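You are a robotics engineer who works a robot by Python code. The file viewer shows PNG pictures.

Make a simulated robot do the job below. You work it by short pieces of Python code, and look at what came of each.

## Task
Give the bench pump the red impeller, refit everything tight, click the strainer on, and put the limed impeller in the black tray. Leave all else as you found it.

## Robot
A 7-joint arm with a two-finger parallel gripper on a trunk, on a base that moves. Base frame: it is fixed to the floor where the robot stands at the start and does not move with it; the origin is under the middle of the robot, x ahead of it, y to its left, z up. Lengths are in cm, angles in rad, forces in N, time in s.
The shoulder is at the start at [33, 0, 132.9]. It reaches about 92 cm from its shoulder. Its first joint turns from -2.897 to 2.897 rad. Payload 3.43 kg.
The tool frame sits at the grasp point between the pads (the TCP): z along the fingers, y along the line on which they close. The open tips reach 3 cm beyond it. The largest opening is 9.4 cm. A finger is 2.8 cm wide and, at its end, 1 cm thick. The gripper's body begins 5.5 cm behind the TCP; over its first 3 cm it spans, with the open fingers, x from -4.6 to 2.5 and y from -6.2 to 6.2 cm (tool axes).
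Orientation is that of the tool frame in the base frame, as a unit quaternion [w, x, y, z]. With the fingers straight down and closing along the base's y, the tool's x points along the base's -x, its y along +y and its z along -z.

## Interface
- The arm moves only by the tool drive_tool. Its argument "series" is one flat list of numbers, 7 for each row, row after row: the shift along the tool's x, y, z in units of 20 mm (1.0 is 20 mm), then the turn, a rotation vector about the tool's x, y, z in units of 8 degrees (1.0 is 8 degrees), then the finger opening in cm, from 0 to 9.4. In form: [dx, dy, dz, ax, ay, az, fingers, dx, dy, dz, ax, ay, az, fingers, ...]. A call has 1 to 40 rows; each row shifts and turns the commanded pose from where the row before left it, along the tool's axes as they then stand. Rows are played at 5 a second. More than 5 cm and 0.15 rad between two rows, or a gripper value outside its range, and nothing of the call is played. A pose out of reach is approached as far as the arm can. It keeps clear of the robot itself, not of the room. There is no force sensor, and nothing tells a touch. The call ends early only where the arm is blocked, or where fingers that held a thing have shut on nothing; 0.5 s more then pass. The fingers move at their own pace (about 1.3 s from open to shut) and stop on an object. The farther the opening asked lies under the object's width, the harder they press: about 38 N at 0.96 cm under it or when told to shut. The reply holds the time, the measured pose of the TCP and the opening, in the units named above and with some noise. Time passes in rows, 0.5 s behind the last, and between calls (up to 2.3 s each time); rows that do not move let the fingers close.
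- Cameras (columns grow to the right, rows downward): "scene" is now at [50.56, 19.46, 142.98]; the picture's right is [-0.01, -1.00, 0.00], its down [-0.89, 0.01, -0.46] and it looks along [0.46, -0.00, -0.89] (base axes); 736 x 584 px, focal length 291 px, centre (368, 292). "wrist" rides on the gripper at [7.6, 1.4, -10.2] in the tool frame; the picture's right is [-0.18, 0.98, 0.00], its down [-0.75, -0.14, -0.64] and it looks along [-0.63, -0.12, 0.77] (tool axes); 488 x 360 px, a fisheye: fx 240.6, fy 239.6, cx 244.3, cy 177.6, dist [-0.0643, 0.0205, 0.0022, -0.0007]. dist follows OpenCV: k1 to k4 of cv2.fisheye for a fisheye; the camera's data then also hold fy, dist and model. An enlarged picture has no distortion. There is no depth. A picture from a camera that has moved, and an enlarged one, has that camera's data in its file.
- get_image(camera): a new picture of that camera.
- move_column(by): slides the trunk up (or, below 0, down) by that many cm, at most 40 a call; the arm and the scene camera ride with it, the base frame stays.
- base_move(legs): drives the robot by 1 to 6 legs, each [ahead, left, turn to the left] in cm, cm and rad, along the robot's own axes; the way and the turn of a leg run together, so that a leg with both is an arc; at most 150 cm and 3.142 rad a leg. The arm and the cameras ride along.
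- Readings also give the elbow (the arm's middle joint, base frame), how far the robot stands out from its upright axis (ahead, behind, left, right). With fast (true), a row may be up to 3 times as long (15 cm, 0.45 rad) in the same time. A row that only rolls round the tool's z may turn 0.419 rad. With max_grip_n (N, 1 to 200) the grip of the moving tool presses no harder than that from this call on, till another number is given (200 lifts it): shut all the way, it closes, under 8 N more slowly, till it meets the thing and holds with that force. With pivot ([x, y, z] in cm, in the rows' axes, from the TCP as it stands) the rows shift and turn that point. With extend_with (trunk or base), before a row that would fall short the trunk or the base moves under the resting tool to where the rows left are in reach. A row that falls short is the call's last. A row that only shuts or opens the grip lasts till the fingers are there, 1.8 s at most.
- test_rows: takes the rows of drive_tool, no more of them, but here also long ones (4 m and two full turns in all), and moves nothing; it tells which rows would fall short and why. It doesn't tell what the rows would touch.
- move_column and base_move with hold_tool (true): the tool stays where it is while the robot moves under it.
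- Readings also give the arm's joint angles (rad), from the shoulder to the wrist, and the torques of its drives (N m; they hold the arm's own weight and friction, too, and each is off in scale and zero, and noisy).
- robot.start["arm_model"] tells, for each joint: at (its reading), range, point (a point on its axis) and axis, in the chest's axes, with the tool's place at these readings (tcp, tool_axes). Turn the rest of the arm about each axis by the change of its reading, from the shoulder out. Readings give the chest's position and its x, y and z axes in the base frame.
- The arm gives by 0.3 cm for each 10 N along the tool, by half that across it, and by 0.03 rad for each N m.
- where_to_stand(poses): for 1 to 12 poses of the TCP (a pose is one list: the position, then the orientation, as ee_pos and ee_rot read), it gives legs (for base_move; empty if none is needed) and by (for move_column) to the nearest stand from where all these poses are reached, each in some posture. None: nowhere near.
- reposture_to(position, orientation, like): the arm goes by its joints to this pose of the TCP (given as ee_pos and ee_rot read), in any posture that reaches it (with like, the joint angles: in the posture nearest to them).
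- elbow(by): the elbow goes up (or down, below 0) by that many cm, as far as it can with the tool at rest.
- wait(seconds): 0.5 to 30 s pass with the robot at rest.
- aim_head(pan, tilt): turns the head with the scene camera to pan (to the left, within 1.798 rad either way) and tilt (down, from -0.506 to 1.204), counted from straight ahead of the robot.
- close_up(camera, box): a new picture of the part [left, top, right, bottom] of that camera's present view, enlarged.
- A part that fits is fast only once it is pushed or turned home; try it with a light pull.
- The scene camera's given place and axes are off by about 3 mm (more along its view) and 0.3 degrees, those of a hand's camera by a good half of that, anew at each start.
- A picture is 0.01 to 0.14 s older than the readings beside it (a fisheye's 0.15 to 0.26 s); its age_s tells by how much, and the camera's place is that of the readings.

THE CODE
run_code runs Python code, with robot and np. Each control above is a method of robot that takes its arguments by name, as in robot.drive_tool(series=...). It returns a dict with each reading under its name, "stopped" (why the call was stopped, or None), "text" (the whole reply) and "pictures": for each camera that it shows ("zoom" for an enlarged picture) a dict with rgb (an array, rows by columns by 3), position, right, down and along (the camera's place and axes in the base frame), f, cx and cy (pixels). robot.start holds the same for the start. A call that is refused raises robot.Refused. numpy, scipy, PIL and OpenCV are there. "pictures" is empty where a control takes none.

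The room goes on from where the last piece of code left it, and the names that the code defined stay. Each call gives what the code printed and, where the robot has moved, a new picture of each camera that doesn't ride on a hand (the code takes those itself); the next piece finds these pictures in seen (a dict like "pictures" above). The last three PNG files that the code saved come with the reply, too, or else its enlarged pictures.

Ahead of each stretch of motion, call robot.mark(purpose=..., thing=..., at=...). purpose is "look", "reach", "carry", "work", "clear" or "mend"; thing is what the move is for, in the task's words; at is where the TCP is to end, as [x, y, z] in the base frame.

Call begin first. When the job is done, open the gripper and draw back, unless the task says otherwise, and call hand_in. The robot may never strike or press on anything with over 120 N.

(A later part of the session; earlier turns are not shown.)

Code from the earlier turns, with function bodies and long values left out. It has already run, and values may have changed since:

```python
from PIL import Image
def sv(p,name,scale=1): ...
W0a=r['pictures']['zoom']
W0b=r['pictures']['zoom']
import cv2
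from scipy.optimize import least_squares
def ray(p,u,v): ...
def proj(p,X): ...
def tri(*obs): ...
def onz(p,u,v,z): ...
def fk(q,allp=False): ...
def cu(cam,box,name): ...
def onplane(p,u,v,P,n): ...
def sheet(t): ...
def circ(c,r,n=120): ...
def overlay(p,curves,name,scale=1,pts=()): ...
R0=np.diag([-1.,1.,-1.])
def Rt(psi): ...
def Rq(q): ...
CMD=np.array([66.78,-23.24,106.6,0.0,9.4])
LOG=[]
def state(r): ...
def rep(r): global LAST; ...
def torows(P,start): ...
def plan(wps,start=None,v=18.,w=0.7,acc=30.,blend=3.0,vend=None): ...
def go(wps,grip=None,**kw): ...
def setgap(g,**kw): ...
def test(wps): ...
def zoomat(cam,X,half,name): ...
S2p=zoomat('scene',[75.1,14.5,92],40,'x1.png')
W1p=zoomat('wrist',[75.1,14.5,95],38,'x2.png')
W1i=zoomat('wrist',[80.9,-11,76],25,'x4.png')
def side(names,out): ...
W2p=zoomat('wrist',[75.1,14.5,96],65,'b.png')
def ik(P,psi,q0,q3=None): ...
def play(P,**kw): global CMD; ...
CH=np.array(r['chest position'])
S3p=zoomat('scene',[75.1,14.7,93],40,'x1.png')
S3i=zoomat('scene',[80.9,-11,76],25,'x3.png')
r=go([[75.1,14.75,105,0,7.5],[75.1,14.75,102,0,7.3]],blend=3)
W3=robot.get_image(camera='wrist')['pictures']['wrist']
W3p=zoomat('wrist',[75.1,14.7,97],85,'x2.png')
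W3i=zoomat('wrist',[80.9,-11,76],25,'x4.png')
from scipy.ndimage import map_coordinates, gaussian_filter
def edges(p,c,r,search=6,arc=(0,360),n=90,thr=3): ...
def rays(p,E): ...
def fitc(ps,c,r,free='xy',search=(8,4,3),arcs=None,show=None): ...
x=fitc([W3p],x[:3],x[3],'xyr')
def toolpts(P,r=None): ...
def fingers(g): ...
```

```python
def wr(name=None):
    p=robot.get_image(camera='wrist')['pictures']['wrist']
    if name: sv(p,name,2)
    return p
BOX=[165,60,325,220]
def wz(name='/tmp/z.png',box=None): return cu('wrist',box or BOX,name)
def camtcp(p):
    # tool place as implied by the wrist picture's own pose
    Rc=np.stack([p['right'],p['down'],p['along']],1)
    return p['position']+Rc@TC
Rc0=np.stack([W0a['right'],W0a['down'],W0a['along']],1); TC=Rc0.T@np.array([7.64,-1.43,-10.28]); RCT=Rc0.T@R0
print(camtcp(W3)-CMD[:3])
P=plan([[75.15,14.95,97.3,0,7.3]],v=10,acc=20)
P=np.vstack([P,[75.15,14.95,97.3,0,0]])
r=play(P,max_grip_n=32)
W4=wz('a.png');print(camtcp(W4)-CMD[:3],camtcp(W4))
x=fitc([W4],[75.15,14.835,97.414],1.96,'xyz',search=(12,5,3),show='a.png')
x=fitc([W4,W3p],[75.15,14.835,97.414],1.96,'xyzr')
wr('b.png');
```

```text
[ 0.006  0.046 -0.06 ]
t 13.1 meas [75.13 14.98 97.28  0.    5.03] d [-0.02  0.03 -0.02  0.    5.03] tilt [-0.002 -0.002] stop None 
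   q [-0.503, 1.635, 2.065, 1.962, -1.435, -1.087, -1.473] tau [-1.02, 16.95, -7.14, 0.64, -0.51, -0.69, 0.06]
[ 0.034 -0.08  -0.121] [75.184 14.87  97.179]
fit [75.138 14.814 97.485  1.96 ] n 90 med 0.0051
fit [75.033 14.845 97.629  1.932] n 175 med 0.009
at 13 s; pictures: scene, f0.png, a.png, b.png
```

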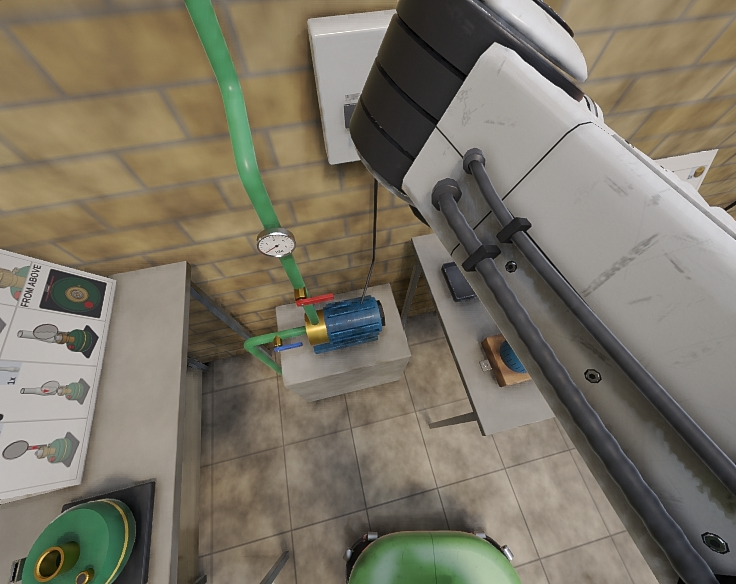

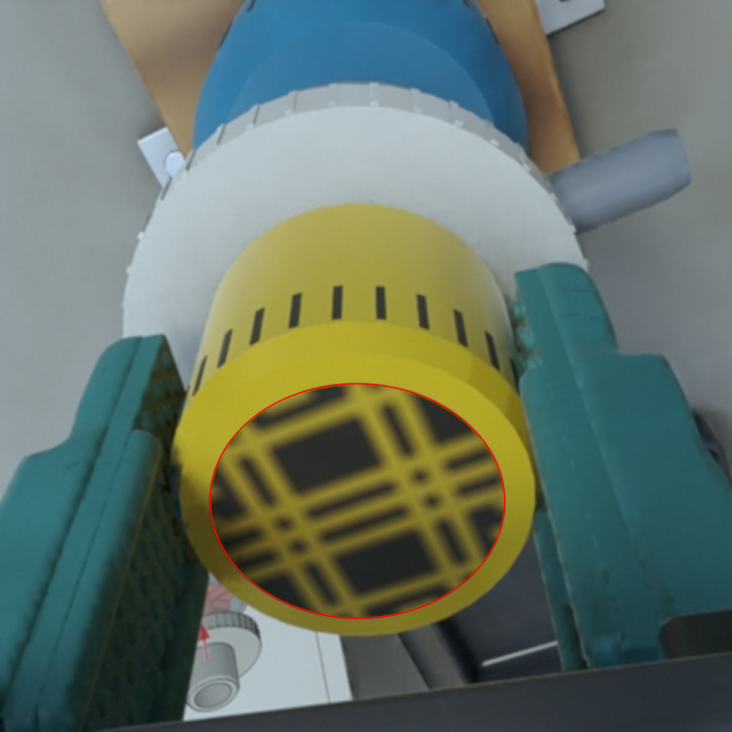

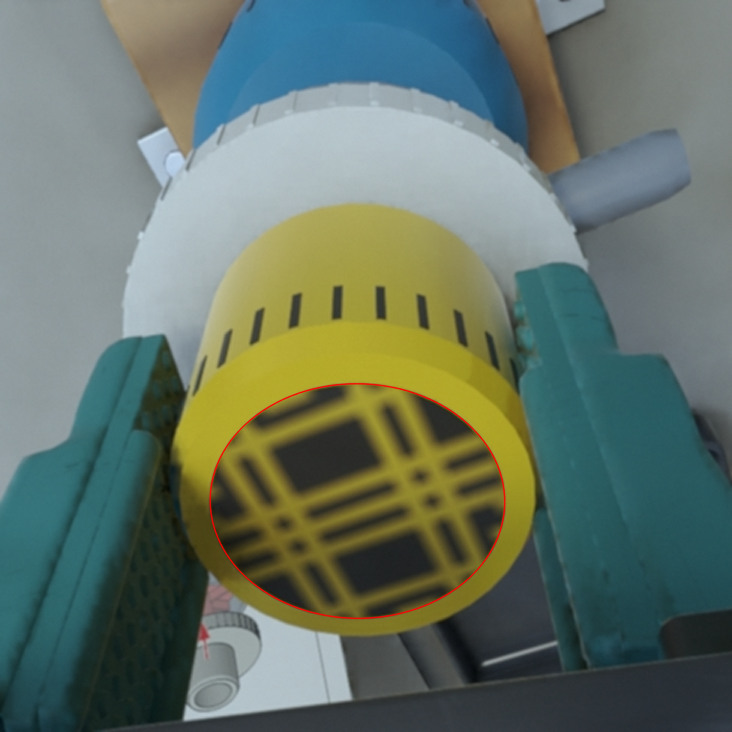

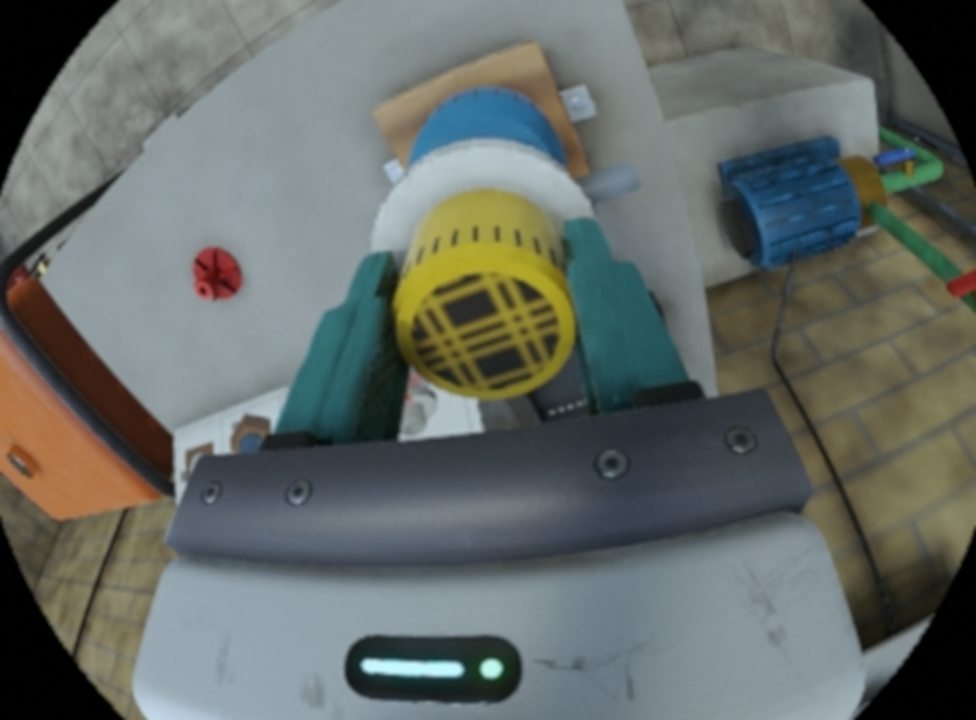

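```python
def ct():
    p=wr();c=camtcp(p);Rc=np.stack([p['right'],p['down'],p['along']],1);M=Rc@RCT@R0.T
    psi=np.arctan2(M[1,0]-M[0,1],M[0,0]+M[1,1]);psi+=2*np.pi*np.round((CMD[3]-psi)/(2*np.pi))
    print('   camtcp',c,'d',c-CMD[:3],'dpsi',round(psi-CMD[3],4));return np.r_[c,psi]
def side(names,out):
    ims=[Image.open(n) if isinstance(n,str) else Image.fromarray(n) for n in names];o=Image.new('RGB',(sum(i.width for i in ims),max(i.height for i in ims)));x=0
    for i in ims:o.paste(i,(x,0));x+=i.width
    o.save(out)
def sv(p,name,scale=1):
    if name is None or name.startswith('/tmp'): return
    im=Image.fromarray(np.array(p['rgb']).astype(np.uint8))
    if scale!=1: im=im.resize((int(im.width*scale),int(im.height*scale)),Image.LANCZOS)
    im.save(name)
robot.mark(purpose='work',thing='strainer',at=[75.15,14.83,98.8])
r=go([[75.15,14.83,97.5,0,0],[75.15,14.83,98.8,0,0]],v=2,acc=10);ct()
W5=wz('a.png')
```

```text
t 14.4 meas [75.16 14.89 98.7   0.    5.03] d [ 0.01  0.06 -0.1   0.    5.03] tilt [ 0.    -0.002] stop None 
   q [-0.511, 1.656, 2.039, 1.979, -1.461, -1.108, -1.471] tau [0.32, 16.77, -8.19, 0.74, -0.91, -0.09, 0.04]
   camtcp [75.144 14.954 98.833] d [-0.006  0.124  0.033] dpsi -0.0018
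at 14 s; pictures: scene, a.png
```

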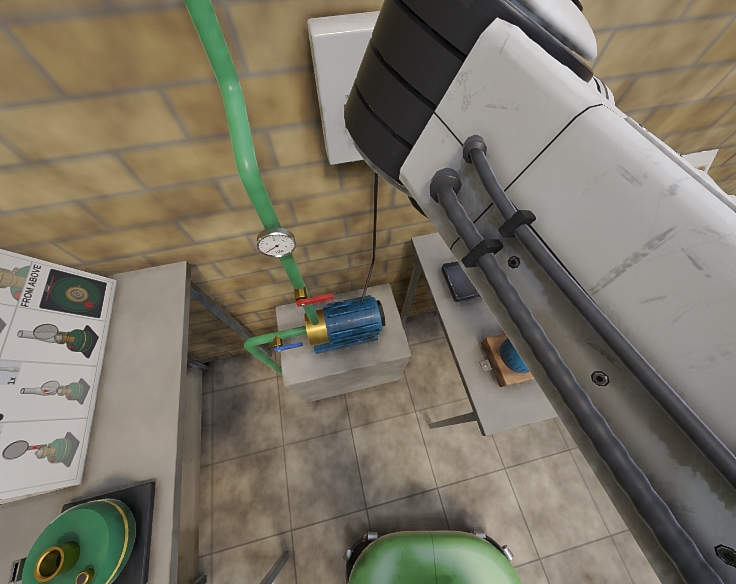

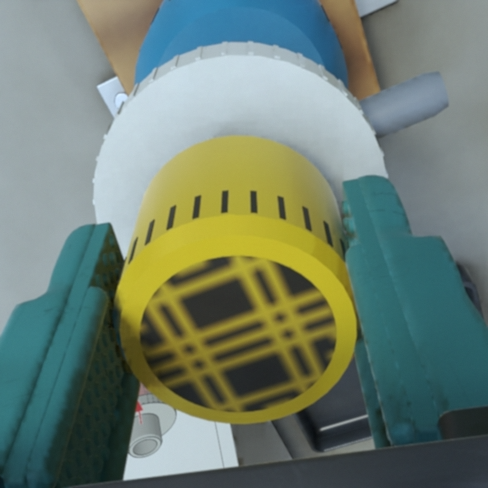

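```python
def overlay(p,curves,name=None,scale=1,pts=()):
    im=np.ascontiguousarray(p['rgb']).copy()
    if scale!=1: im=cv2.resize(im,None,fx=scale,fy=scale,interpolation=cv2.INTER_CUBIC)
    cols=[(0,255,0),(255,0,255),(0,0,255),(255,0,0),(0,255,255),(255,128,0)]
    for i,C in enumerate(curves):
        q=(proj(p,C)+0.5)*scale-0.5
        cv2.polylines(im,[np.round(q*16).astype(np.int32)],False,cols[i%6],1,cv2.LINE_AA,4)
    for X in pts:
        q=(proj(p,X)[0]+0.5)*scale-0.5; cv2.drawMarker(im,(int(round(q[0])),int(round(q[1]))),(255,255,0),cv2.MARKER_CROSS,12,1)
    if name: Image.fromarray(im).save(name)
    return im
def showc(ps,xs,name,scale=1.5): side([overlay(p,[circ(x[:3],x[3]) for x in xs],None,scale) for p in ps],name)
x=fitc([W5],[75.15,14.9,99.1],1.96,'xyz',search=(12,5,3));print('in hand',x[:3]-camtcp(W5), np.array([75.138,14.814,97.485])-camtcp(W4))
h=fitc([W3i,W1i],[80.73,-10.756,77.5],0.43,'xyzr')
h2=fitc([W3i,W1i],h[:3],0.9,'xyzr',search=(4,3))
d=fitc([W3i,W1i],[80.73,-10.756,74.8],2.75,'xyzr',arcs=[(-140,30),(-90,90)])
d2=fitc([W3i],[d[0],d[1],74.55],d[3],'z',arcs=[(70,170)],search=(4,3))
showc([W3i,W1i],[h,h2,d,d2],'a.png')
```

```text
fit [75.095 14.899 99.141  1.96 ] n 90 med 0.0059
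in hand [-0.049 -0.056  0.308] [-0.046 -0.056  0.306]
fit [ 80.739 -10.766  77.469   0.433] n 180 med 0.0038
fit [ 80.738 -10.765  77.46    0.895] n 172 med 0.0045
fit [ 80.731 -10.765  74.778   2.684] n 140 med 0.0047
fit [ 80.731 -10.765  74.522   2.684] n 89 med 0.0058
at 14 s; pictures: a.png
```

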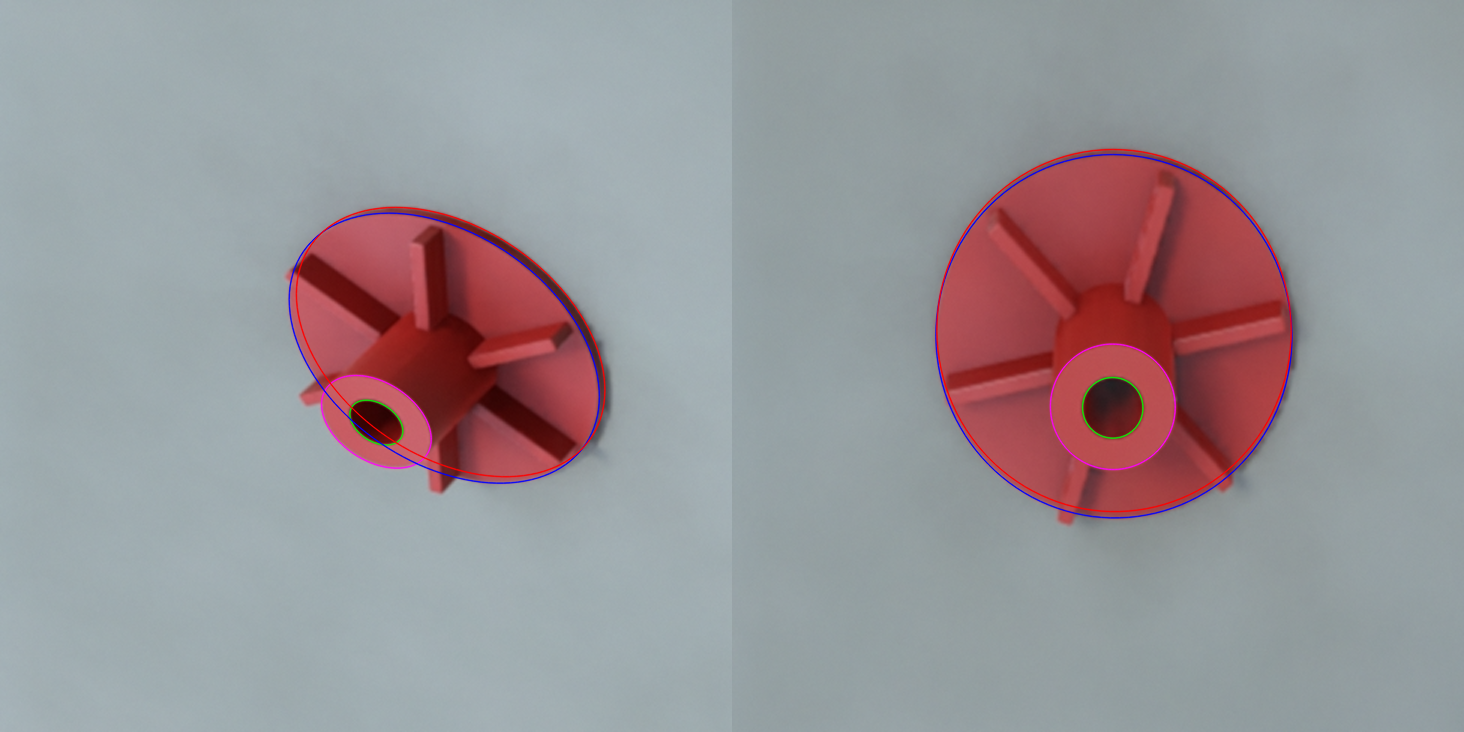

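```python
AX=np.array([75.15,14.82]);ZB=74.5
PS=np.array([75.0,-19.5])
robot.mark(purpose='carry',thing='strainer',at=[*PS,78.5])
P=plan([[*AX,103.5,0,0],[75,0,103.5,0,0],[*PS,88,0,0],[*PS,79.2,0,0]],blend=[2.5,8,6],v=22)
P=np.vstack([P,[*PS,78.75,0,0],[*PS,78.5,0,0]])
r=play(P);ct();print(r['elbow'])
W6=wz('a.png')
x=fitc([W6],[*PS,78.8],1.96,'xyz',search=(12,5,3));print('in hand',x[:3]-camtcp(W6))
```

```text
t 18.3 meas [ 75.15 -19.49  78.53   0.     5.03] d [0.15 0.01 0.03 0.   5.03] tilt [-0.002 -0.002] stop None 
   q [0.595, 1.129, 1.897, 0.511, -1.623, -1.03, -1.162] tau [0.76, 21.56, -3.96, -1.0, -0.42, 0.24, -0.07]
   camtcp [ 75.1   -19.539  78.665] d [ 0.1   -0.039  0.165] dpsi -0.0039
[66.21, 7.76, 116.04]
fit [ 75.054 -19.595  78.97    1.96 ] n 90 med 0.0056
in hand [-0.046 -0.056  0.305]
at 18 s; pictures: scene, a.png
```

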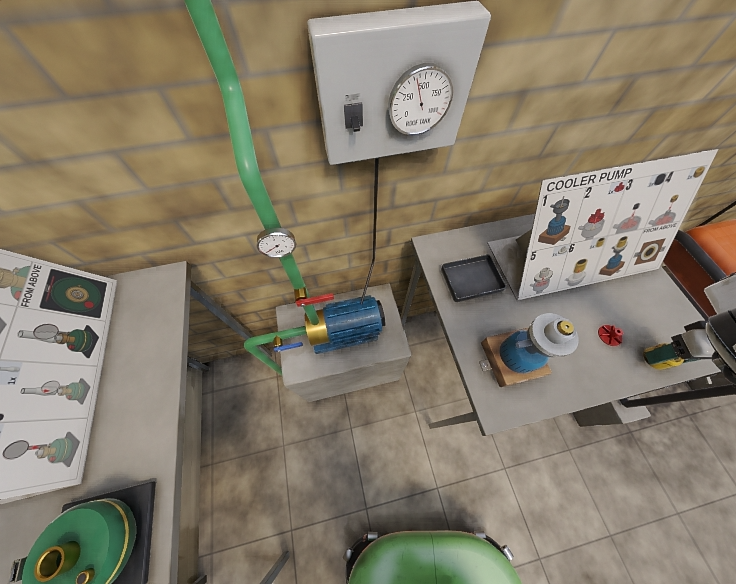

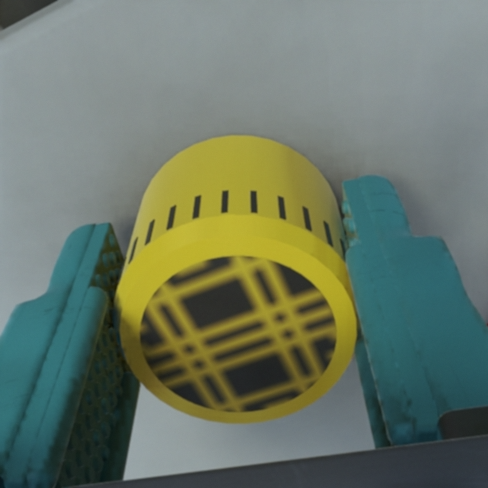

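```python
robot.mark(purpose='clear',thing='strainer',at=[*PS,85])
r=setgap(7.0);ct()
W7=wz()
x=fitc([W7],[*PS,78.8],1.96,'xyz',search=(12,5,3));print('in hand',x[:3]-camtcp(W7))
S4p=zoomat('scene',[75.1,14.7,94],35,'a.png');sv(W7,'b.png')
```

```text
t 19.3 meas [ 75.   -19.36  78.36   0.     7.03] d [ 0.    0.14 -0.14  0.    0.03] tilt [-0.002 -0.002] stop None 
   q [0.595, 1.126, 1.897, 0.508, -1.623, -1.026, -1.162] tau [0.4, 23.85, -4.77, -0.37, -0.74, -0.13, -0.02]
   camtcp [ 75.11  -19.322  78.321] d [ 0.11   0.178 -0.179] dpsi -0.0023
fit [ 75.06  -19.454  78.884   1.96 ] n 88 med 0.0055
in hand [-0.05  -0.132  0.563]
at 19 s; pictures: scene, a.png, b.png
```

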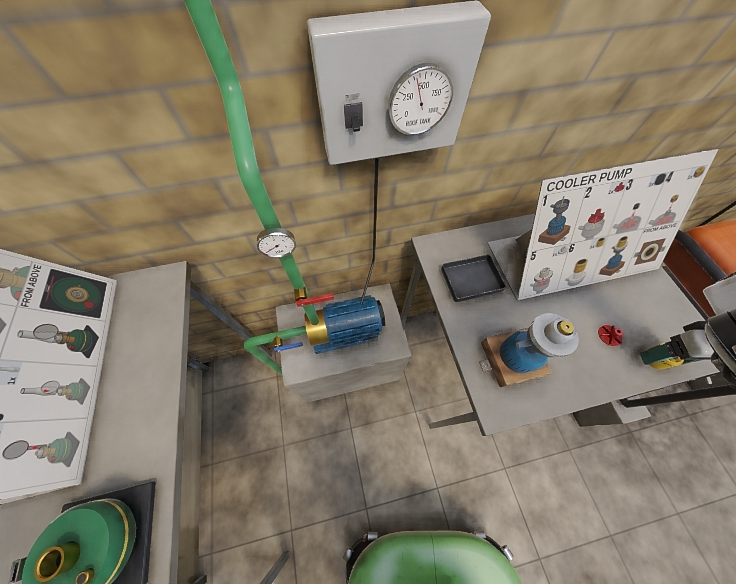

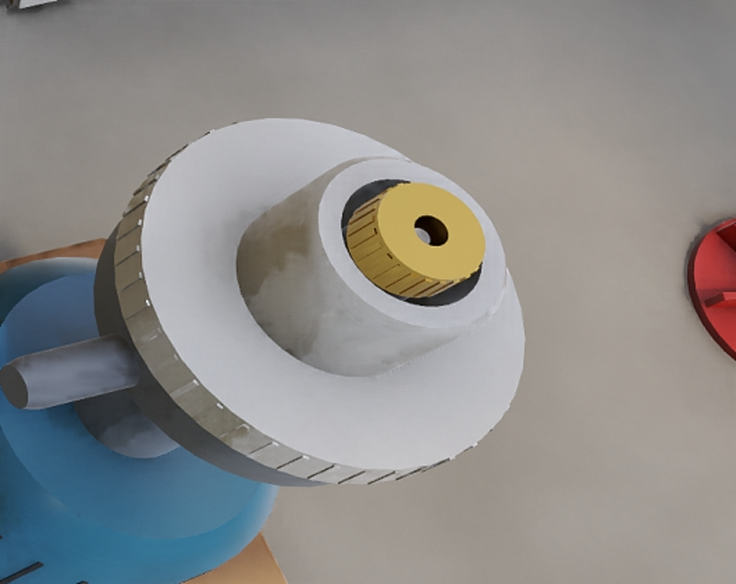

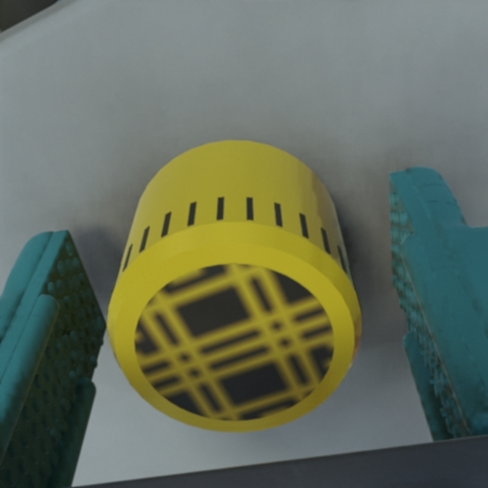

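```python
PS_m=np.array([75.06,-19.52,78.93])
c0=np.array([75.12,14.82])
a=fitc([W4],[*c0,93.1],3.93,'zr',arcs=[(110,250)],search=(4,3))
b=fitc([W4],[*c0,91.9],a[3],'z',arcs=[(135,200)],search=(8,3))
print('outlet tip',tri((S3p,83,358),(W3p,1022/2.5,326/2.5)),tri((S2p,114,350),(S3p,83,358)))
# scene view, using the same cover radius
sa=fitc([S4p],[75.5,14.8,93.1],3.93,'xyz',search=(15,6,3))
sb=fitc([S4p],[sa[0],sa[1],sa[2]-1.2],3.93,'z',arcs=[(70,170)],search=(8,3))
sn=fitc([S4p],[sa[0],sa[1],sa[2]+2.95],1.45,'zr',arcs=[(60,200)],search=(8,3))
st=fitc([S4p],[sa[0],sa[1],sa[2]+3.6],1.1,'zr',search=(10,4,3))
dirn=np.array([-0.221,0.975,0])
print('outlet end centre',onplane(S4p,13,386,sa[:3],np.array([0.975,0.221,0]))-sa[:3])
side([overlay(W4,[circ(x[:3],x[3]) for x in (a,b)],None,1.5),overlay(S4p,[circ(x[:3],x[3]) for x in (sa,sb,sn,st)],None,1.25)],'a.png')
```

```text
fit [75.12  14.82  93.193  3.94 ] n 80 med 0.0058
fit [75.12  14.82  91.946  3.94 ] n 90 med 0.0054
outlet tip (array([73.956, 20.86 , 90.653]), [0.211, 0.211]) (array([74.314, 20.495, 90.004]), [0.054, 0.054])
fit [75.433 15.001 93.337  3.93 ] n 83 med 0.0062
fit [75.433 15.001 92.158  3.93 ] n 89 med 0.0041
fit [75.433 15.001 96.172  1.369] n 90 med 0.002
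fit [75.433 15.001 96.839  1.035] n 82 med 0.0046
outlet end centre [-1.343  5.925 -2.617]
at 19 s; pictures: a.png
```

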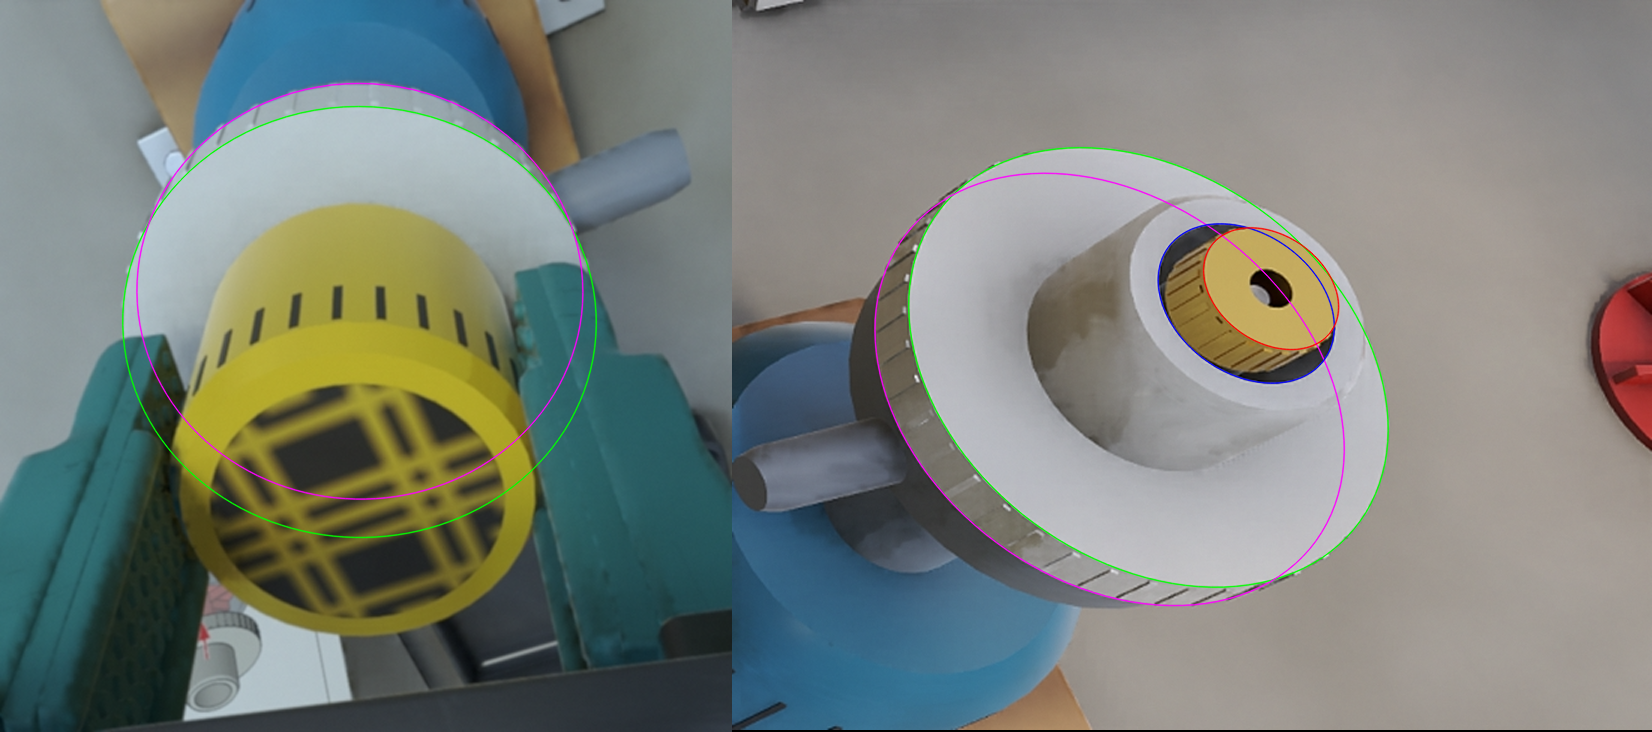

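```python
test([[*PS,86,0,7],[75,0,103,-2,9.4],[*AX,102,-3.3,9.4],[*AX,95.15,-3.3,9.4],[*AX,95.15,-1,9.4],[*AX,95.15,1.45,9.4]])
robot.mark(purpose='reach',thing='pump cover',at=[*AX,95.15])
wps=[[*PS,83.5,0,7],[75,-18,92,-0.3,8],[75,0,103.5,-2,9.4],[*AX,103.5,-3.2,9.4],[*AX,98.5,-3.3,9.4]]
try: r=go(wps,blend=[2,5,7,3],v=22,w=1.8)
except robot.Refused as e:
    print('refused',e); r=go(wps,blend=[2,5,7,3],v=22,w=0.72)
ct();print(r['elbow'])
W8=wz()
a=fitc([W8],[*c0,93.17],3.93,'xyz',search=(15,6,3));n=fitc([W8],[a[0],a[1],a[2]+3.5],1.035,'xyz',search=(8,4,3))
showc([W8],[a,n],'a.png',2);wr('b.png');
```

```text
every row is in reach
refused row 5 steps farther than a row can; nothing moved
t 25.3 meas [75.13  14.91  98.35  -3.298  9.24 ] d [-0.02   0.09  -0.15   0.002 -0.16 ] tilt [-0.    -0.002] stop None 
   q [-0.511, 1.641, 2.037, 1.972, -1.449, -1.115, 1.827] tau [0.27, 16.96, -8.41, 0.85, -0.75, 0.0, -0.02]
   camtcp [75.182 14.968 98.307] d [ 0.032  0.148 -0.193] dpsi 0.0016
[74.83, 44.32, 133.88]
fit [75.46  14.915 93.029  3.93 ] n 14 med 0.029
fit [74.969 14.997 95.766  1.035] n 31 med 0.0278
at 25 s; pictures: scene, a.png, b.png
```

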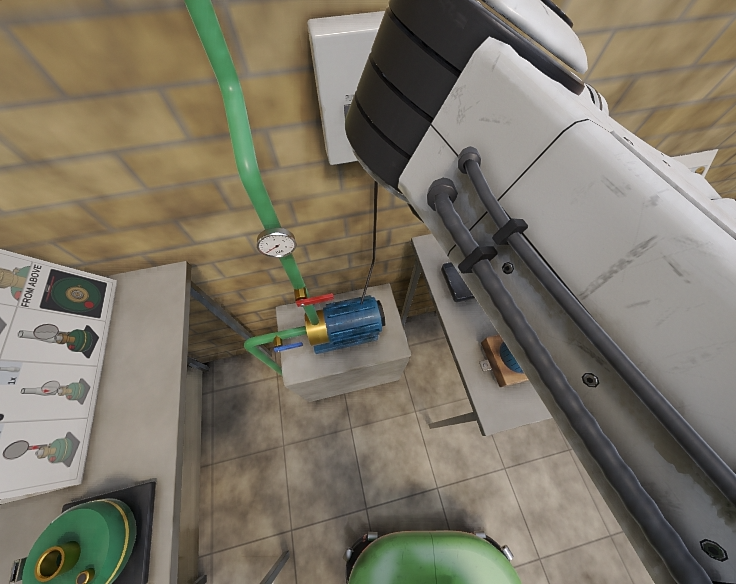

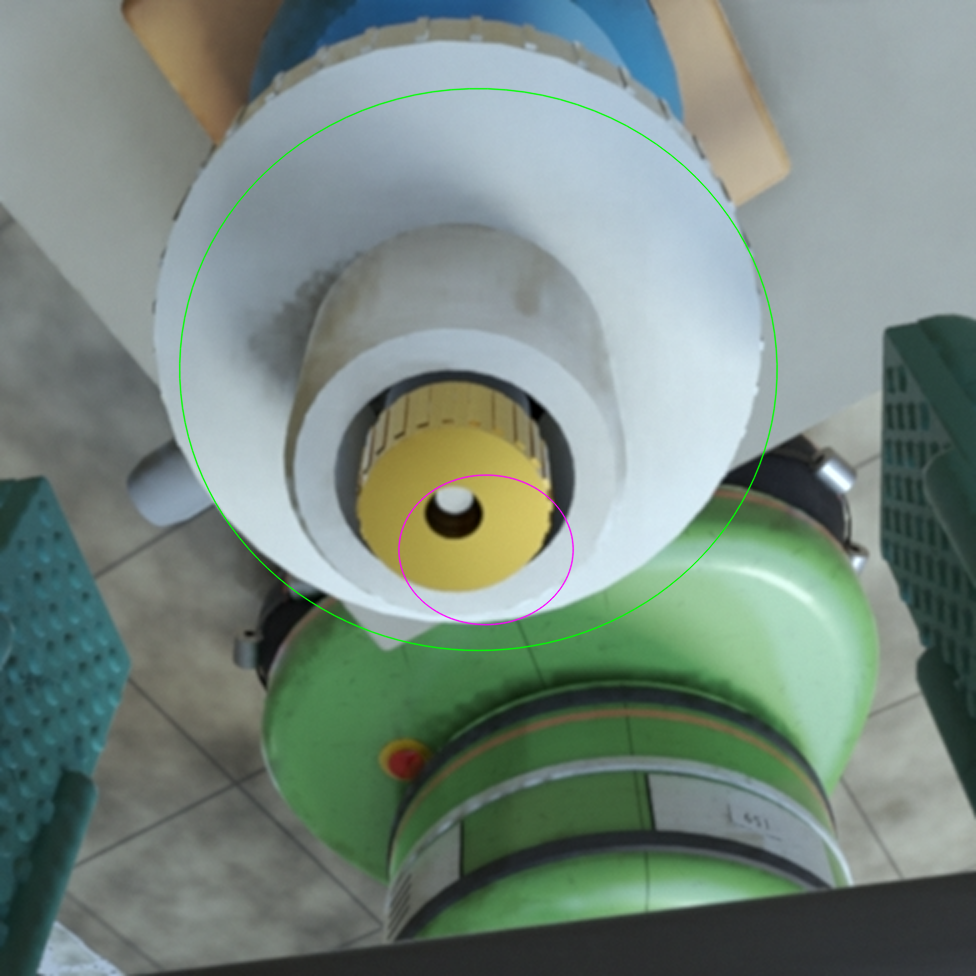

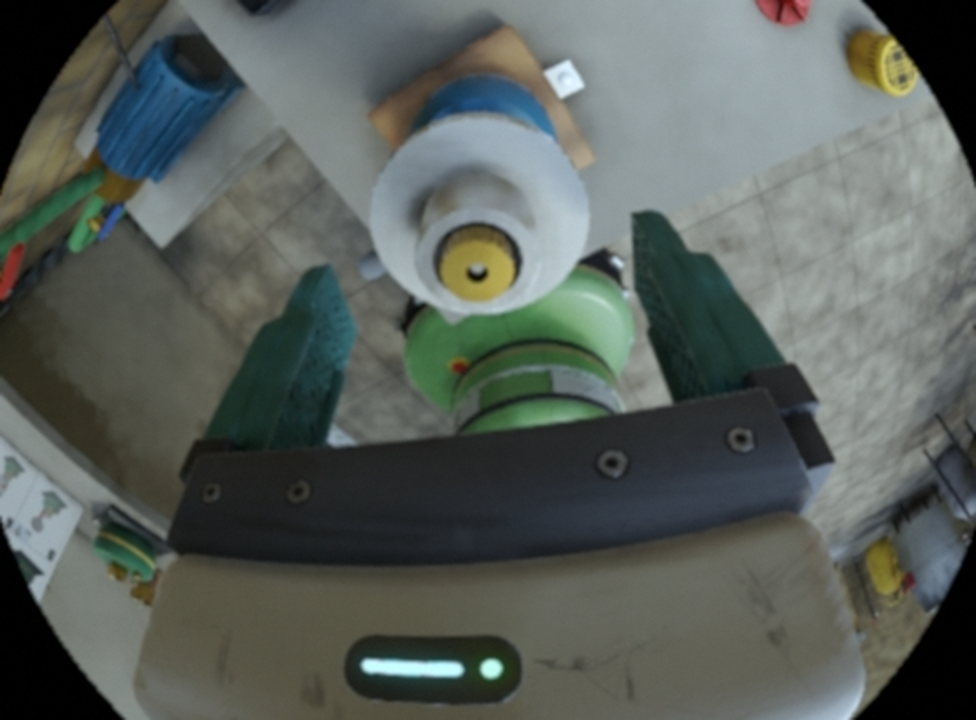

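```python
g=onz(W8,229,170,93.17);print(g)
a8=fitc([W8],g,3.93,'xyz',search=(15,6,3));n8=fitc([W8],[a8[0],a8[1],a8[2]+3.5],1.035,'zr',search=(8,4,3));n8b=fitc([W8],n8[:3],1.035,'xyz',search=(8,4,3))
k8=fitc([W8],[a8[0],a8[1],a8[2]+2.83],1.369,'xyz',search=(8,4,3))
a4=fitc([W4],[*c0,93.17],3.93,'xyz',arcs=[(90,270)],search=(4,3))
a3=fitc([W3p],[*c0,93.17],3.93,'xyz',arcs=[(50,300)],search=(4,3))
a5=fitc([W5],[*c0,93.17],3.93,'xyz',arcs=[(90,270)],search=(4,3))
showc([W8],[a8,n8,k8],'a.png',2)
print(a8[:3]-camtcp(W8),a4[:3]-camtcp(W4))
for c_,s_,q_,t_ in LOG[3:]:
    print(fk(np.array(q_))[0]+CH-c_[:3], s_[:3]-c_[:3])
```

```text
[76.52  14.803 93.17 ]
fit [75.989 15.005 92.967  3.93 ] n 87 med 0.0061
fit [75.989 15.005 96.471  1.044] n 79 med 0.0147
fit [76.051 14.991 96.58   1.035] n 78 med 0.0092
fit [75.956 15.028 95.77   1.369] n 80 med 0.0037
fit [75.111 14.811 93.178  3.93 ] n 72 med 0.0054
fit [75.117 14.834 93.111  3.93 ] n 83 med 0.0073
fit [75.102 14.929 93.471  3.93 ] n 81 med 0.0059
[ 0.807  0.037 -5.34 ] [-0.073 -0.059 -4.001]
[-0.03   0.001 -0.058] [ 0.05  0.13 -0.07]
[-0.032 -0.089  0.009] [-0.02  0.03 -0.02]
[-0.081  0.009 -0.027] [ 0.01  0.06 -0.1 ]
[ 0.009 -0.059  0.146] [0.15 0.01 0.03]
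[ 0.031 -0.003 -0.02 ] [ 0.    0.14 -0.14]
[-0.004 -0.051 -0.114] [-0.02  0.09 -0.15]
at 25 s; pictures: a.png
```

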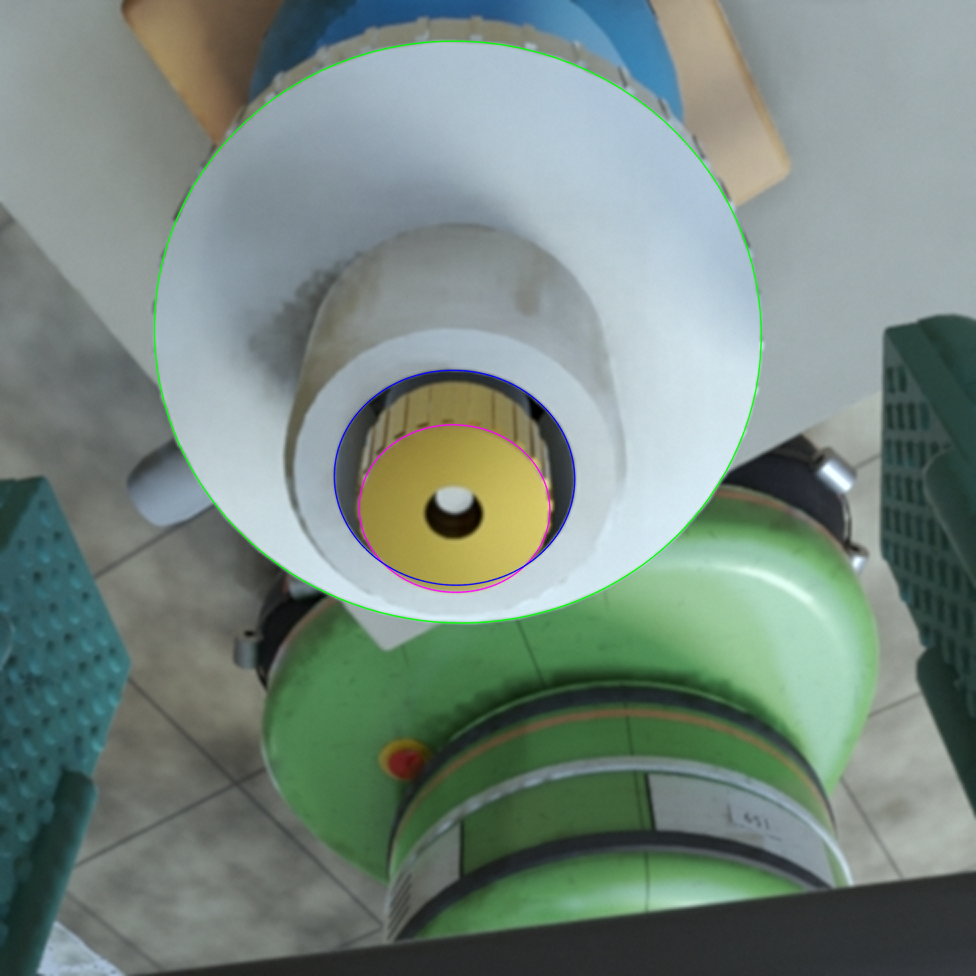

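```python
def toolray(p,u,v):
    d=np.array([(u-p['cx'])/p['f'],(v-p['cy'])/p['f'],1]);d=RCT.T@d;return -RCT.T@TC,d/np.linalg.norm(d)
obs=[(W3p,2.5,7.38,-1,1,216,716),(W3p,2.5,7.38,-1,-1,302,920),(W3p,2.5,7.38,1,1,970,585),(W3p,2.5,7.38,1,-1,976,830),
(W4,1.5,5.03,-1,1,164,335),(W4,1.5,5.03,1,1,515,272),(W7,1,7.03,-1,1,68,230),(W7,1,7.03,-1,-1,106,325),(W7,1,7.03,1,1,391,174),
(W8,2,9.39,-1,1,47,478),(W8,2,9.39,-1,-1,130,663),(W8,2,9.39,1,1,884,329),(W0b,1,9.39,1,1,202,210),(W0b,1,9.39,1,-1,198,452)]
def f(v):
    o=[]
    for p,sc,g,sy,sx,u,w in obs:
        O,d=toolray(p,(u+.5)/sc-.5,(w+.5)/sc-.5);X=np.array([v[0]+sx*v[4],v[1]+sy*(g/2+v[3]),v[2]])
        o.append(np.cross(X-O,d))
    return np.concatenate(o)
o=least_squares(f,[0,0,3,0,1.4]);print(o.x,np.linalg.norm(o.fun.reshape(-1,3),axis=1))
o=least_squares(lambda v:f(np.r_[0.445,v]),[0,3,0,1.4]);print(o.x,np.linalg.norm(o.fun.reshape(-1,3),axis=1))
```

```text
[ 0.026 -0.126  3.09   0.226  1.42 ] [0.032 0.103 0.011 0.061 0.01  0.033 0.002 0.024 0.026 0.056 0.034 0.054 0.038 0.095]
[-0.045  2.36   0.004  1.342] [0.034 0.095 0.021 0.061 0.06  0.053 0.014 0.028 0.046 0.099 0.073 0.092 0.028 0.091]
at 25 s; pictures: none, as the robot has not moved
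```

```python
CAMT=np.array([7.64-0.445,1.43+0.045,-10.28+0.64])
def fix(p,q=None):
    q=np.array(LAST['joint angles'] if q is None else q);P,R=fk(q);P=P+CH
    p=dict(p);Rc=R@RCT.T
    p['raw']=p['position'];p['position']=P+R@CAMT;p['right'],p['down'],p['along']=Rc.T;p['tcp']=P;p['R']=R;p['cmd']=CMD.copy();return p
def wz(name=None,box=None): return fix(cu('wrist',box or BOX,name))
def inhand(p,x): return p['R'].T@(x[:3]-p['tcp'])
F3=fix(W3p,LOG[3][2]);F4=fix(W4,LOG[4][2]);F5=fix(W5,LOG[5][2]);F8=fix(W8,LOG[8][2]);F7=fix(W7,LOG[7][2]);F3i=fix(W3i,LOG[3][2])
for p,ar in((F3,(50,300)),(F4,(90,270)),(F5,(90,270)),(F8,(0,360))): fitc([p],[75.51,14.83,92.53],3.93,'xyz',arcs=[ar],search=(10,5,3))
fitc([F3,F4,F5,F8],[75.51,14.83,92.53],3.93,'xyzr',arcs=[(50,300),(90,270),(90,270),(0,360)],search=(10,6,5))
print('strainer');st3=fitc([F3],[75.51,14.83,96.85],1.96,'xyz');st4=fitc([F4],[75.51,14.83,96.85],1.96,'xyz');fitc([F3,F4],[75.51,14.83,96.85],1.96,'xyzr')
st7=fitc([F7],[75.5,-19.5,78.3],1.96,'xyz',search=(12,5,3))
print('imp');fitc([F3i],[81.17,-10.75,74.15],2.7,'xyz',arcs=[(-140,30)],search=(10,5,3))
print(LAST['chest position'],LAST['trunk travel left (down, up)'])
```

```text
fit [75.271 14.875 92.691  3.93 ] n 71 med 0.0242
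fit [75.5   14.838 92.66   3.93 ] n 73 med 0.0065
fit [75.469 14.862 92.769  3.93 ] n 81 med 0.0056
fit [75.505 14.848 92.411  3.93 ] n 87 med 0.0061
fit [75.527 14.838 92.461  3.926] n 335 med 0.0151
strainer
fit [75.553 14.841 96.786  1.96 ] n 84 med 0.0076
fit [75.512 14.848 96.983  1.96 ] n 90 med 0.0057
fit [75.314 14.887 97.245  1.905] n 173 med 0.0077
fit [ 75.422 -19.591  78.41    1.96 ] n 88 med 0.0055
imp
fit [ 81.307 -10.947  73.783   2.7  ] n 66 med 0.0043
[41.06, 29.0, 132.77] [-52.4, 8.6]
at 25 s; pictures: none, as the robot has not moved
```

```python
def rep(r):
    global LAST
    LAST=r;s,z=state(r);LOG.append((CMD.copy(),s,r['joint angles'],r['joint torques']))
    P,R=fk(np.array(r['joint angles']));M=R@R0.T
    psi=np.arctan2(M[1,0]-M[0,1],M[0,0]+M[1,1]);psi+=2*np.pi*np.round((CMD[3]-psi)/(2*np.pi))
    print('t',r['time_s'],'cmd',CMD,'dmeas',(s-CMD)[:4],'dfk',np.r_[P+CH,psi]-CMD[:4],'gap',s[4],'tilt',R[:2,2],'\n   q',r['joint angles'],'tau',r['joint torques'],r['trunk travel left (down, up)'])
AX=np.array([75.54,14.87])
r=go([[*AX,97,-3.3,9.4],[*AX,94.55,-3.3,9.4]],v=8,acc=20)
BOXC=[150,50,340,230]
Wa=wz(box=BOXC);a=fitc([Wa],[*AX,92.55],3.93,'xyz',search=(12,5,3));k=fitc([Wa],[*AX,95.35],1.369,'xyz',search=(12,5,3));print(inhand(Wa,a),inhand(Wa,k))
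r=setgap(0,max_grip_n=200)
Wb=wz(box=BOXC);a2=fitc([Wb],a[:3],3.93,'xyz');k2=fitc([Wb],k[:3],1.369,'xyz');print(inhand(Wb,a2),inhand(Wb,k2))
showc([Wa,Wb],[a2,k2],'a.png',1.7);COV0=Wb
```

```text
t 26.6 cmd [75.54 14.87 94.55 -3.3   9.4 ] dmeas [0.01  0.03  0.04  0.002] dfk [ 0.037 -0.007  0.015  0.002] gap 9.24 tilt [0.001 0.   ] 
   q [-0.49, 1.58, 2.096, 1.911, -1.389, -1.075, 1.833] tau [0.55, 16.63, -7.67, 0.9, -0.66, 0.0, -0.01] [-52.4, 8.6]
fit [75.557 14.871 92.408  3.93 ] n 68 med 0.0068
fit [75.516 14.885 95.211  1.369] n 67 med 0.0047
[-0.023 -0.004  2.157] [-0.064 -0.012 -0.646]
t 28.6 cmd [75.54 14.87 94.55 -3.3   0.  ] dmeas [-0.08   0.06   0.02   0.002] dfk [-0.013 -0.038 -0.038  0.002] gap 7.91 tilt [-0.    -0.001] 
   q [-0.49, 1.578, 2.096, 1.911, -1.388, -1.075, 1.833] tau [-0.18, 19.32, -9.76, 1.11, -0.84, -0.28, -0.01] [-52.4, 8.6]
fit [75.52  14.847 92.56   3.93 ] n 70 med 0.0079
fit [75.491 14.856 95.371  1.369] n 64 med 0.0049
[-0.01  -0.015  1.952] [-0.04  -0.017 -0.859]
at 29 s; pictures: scene, a.png
```

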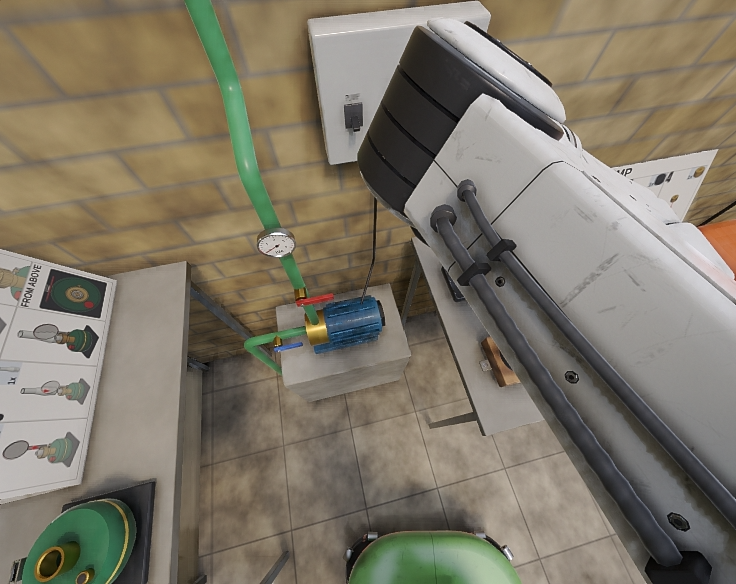

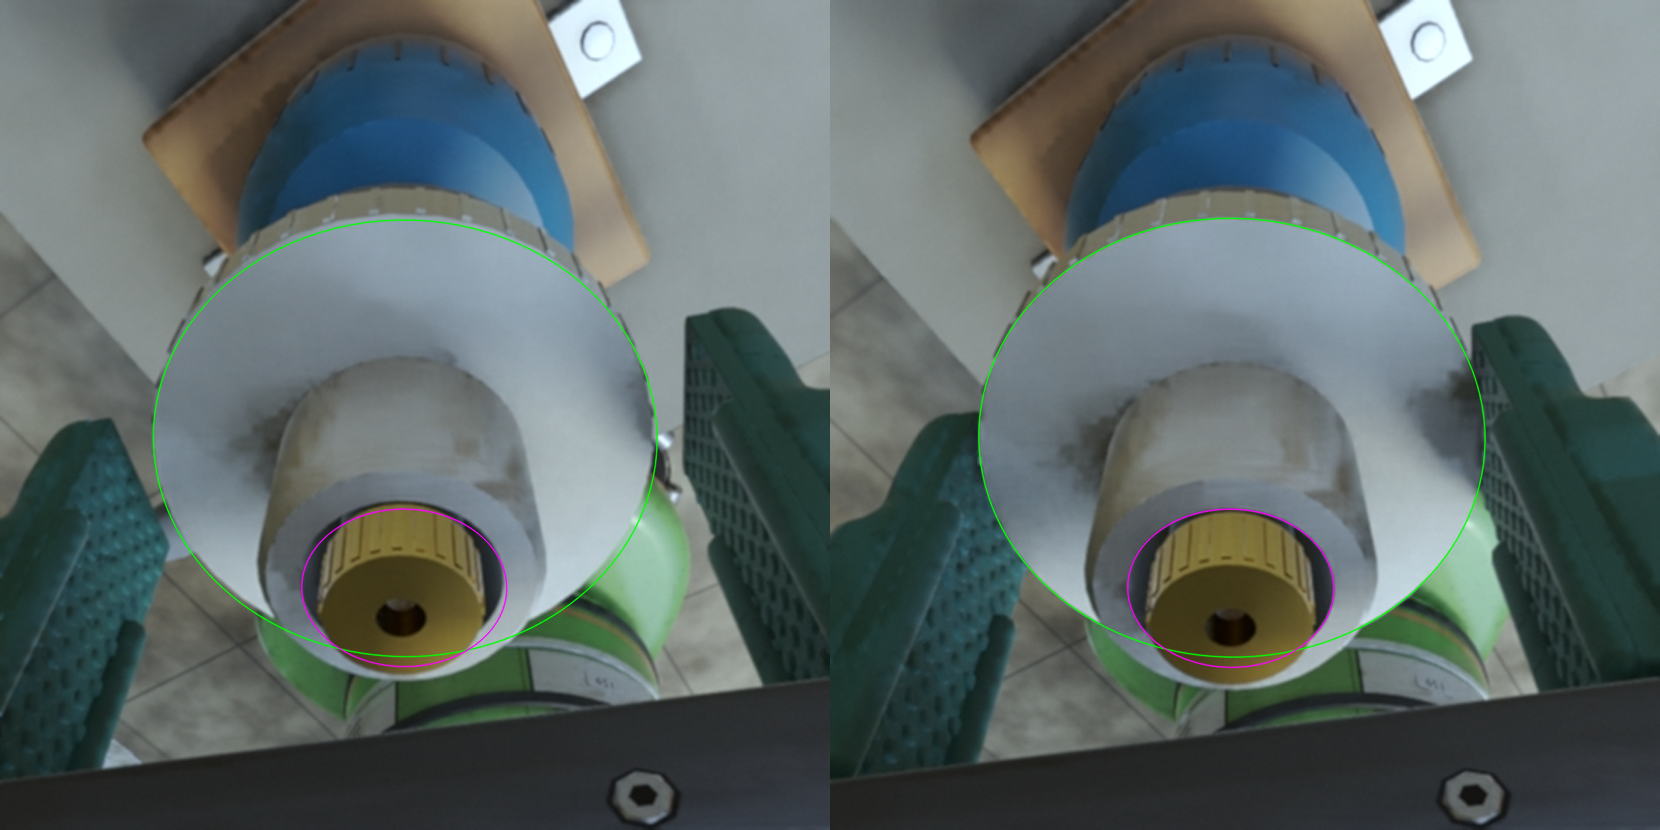

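```python
def turn(psi,dz=0,w=0.7,rest=1,grip=None,gap=None):
    c=CMD.copy();c[3]=psi;c[2]+=dz
    P=plan([c],v=10,w=w,acc=20)
    if gap is not None: P[:,4]=gap
    P=np.vstack([P]+[P[-1]]*rest)
    return play(P,**({'max_grip_n':grip} if grip else {}))
robot.mark(purpose='work',thing='pump cover',at=[*AX,94.6])
r=turn(-2.6)
Wc=wz(box=BOXC);a=fitc([Wc],a2[:3],3.93,'xyz');k=fitc([Wc],k2[:3],1.369,'xyz');print(inhand(Wc,a),inhand(Wc,k))
nb=fitc([Wb],[75.5,14.85,96.05],0.3,'zr',search=(6,3));nc=fitc([Wc],[75.5,14.85,96.05],0.3,'zr',search=(6,3))
side([overlay(Wb,[],None,1.7),overlay(Wc,[],None,1.7)],'a.png')
```

```text
t 30.5 cmd [75.54 14.87 94.55 -2.6   0.  ] dmeas [-0.08   0.06   0.05   0.001] dfk [-0.01   0.005  0.014 -0.001] gap 7.91 tilt [-0.     0.002] 
   q [-0.52, 1.529, 2.049, 1.913, -1.356, -1.14, 1.15] tau [0.44, 17.66, -9.95, 1.34, -1.02, -0.21, -0.01] [-52.4, 8.6]
fit [75.514 14.887 92.61   3.93 ] n 74 med 0.0063
fit [75.459 14.859 95.419  1.369] n 65 med 0.0103
[-0.01  -0.016  1.954] [-0.068 -0.024 -0.855]
fit [75.5   14.85  96.056  0.319] n 78 med 0.0015
fit [75.5   14.85  96.071  0.315] n 90 med 0.0147
at 31 s; pictures: scene, a.png
```

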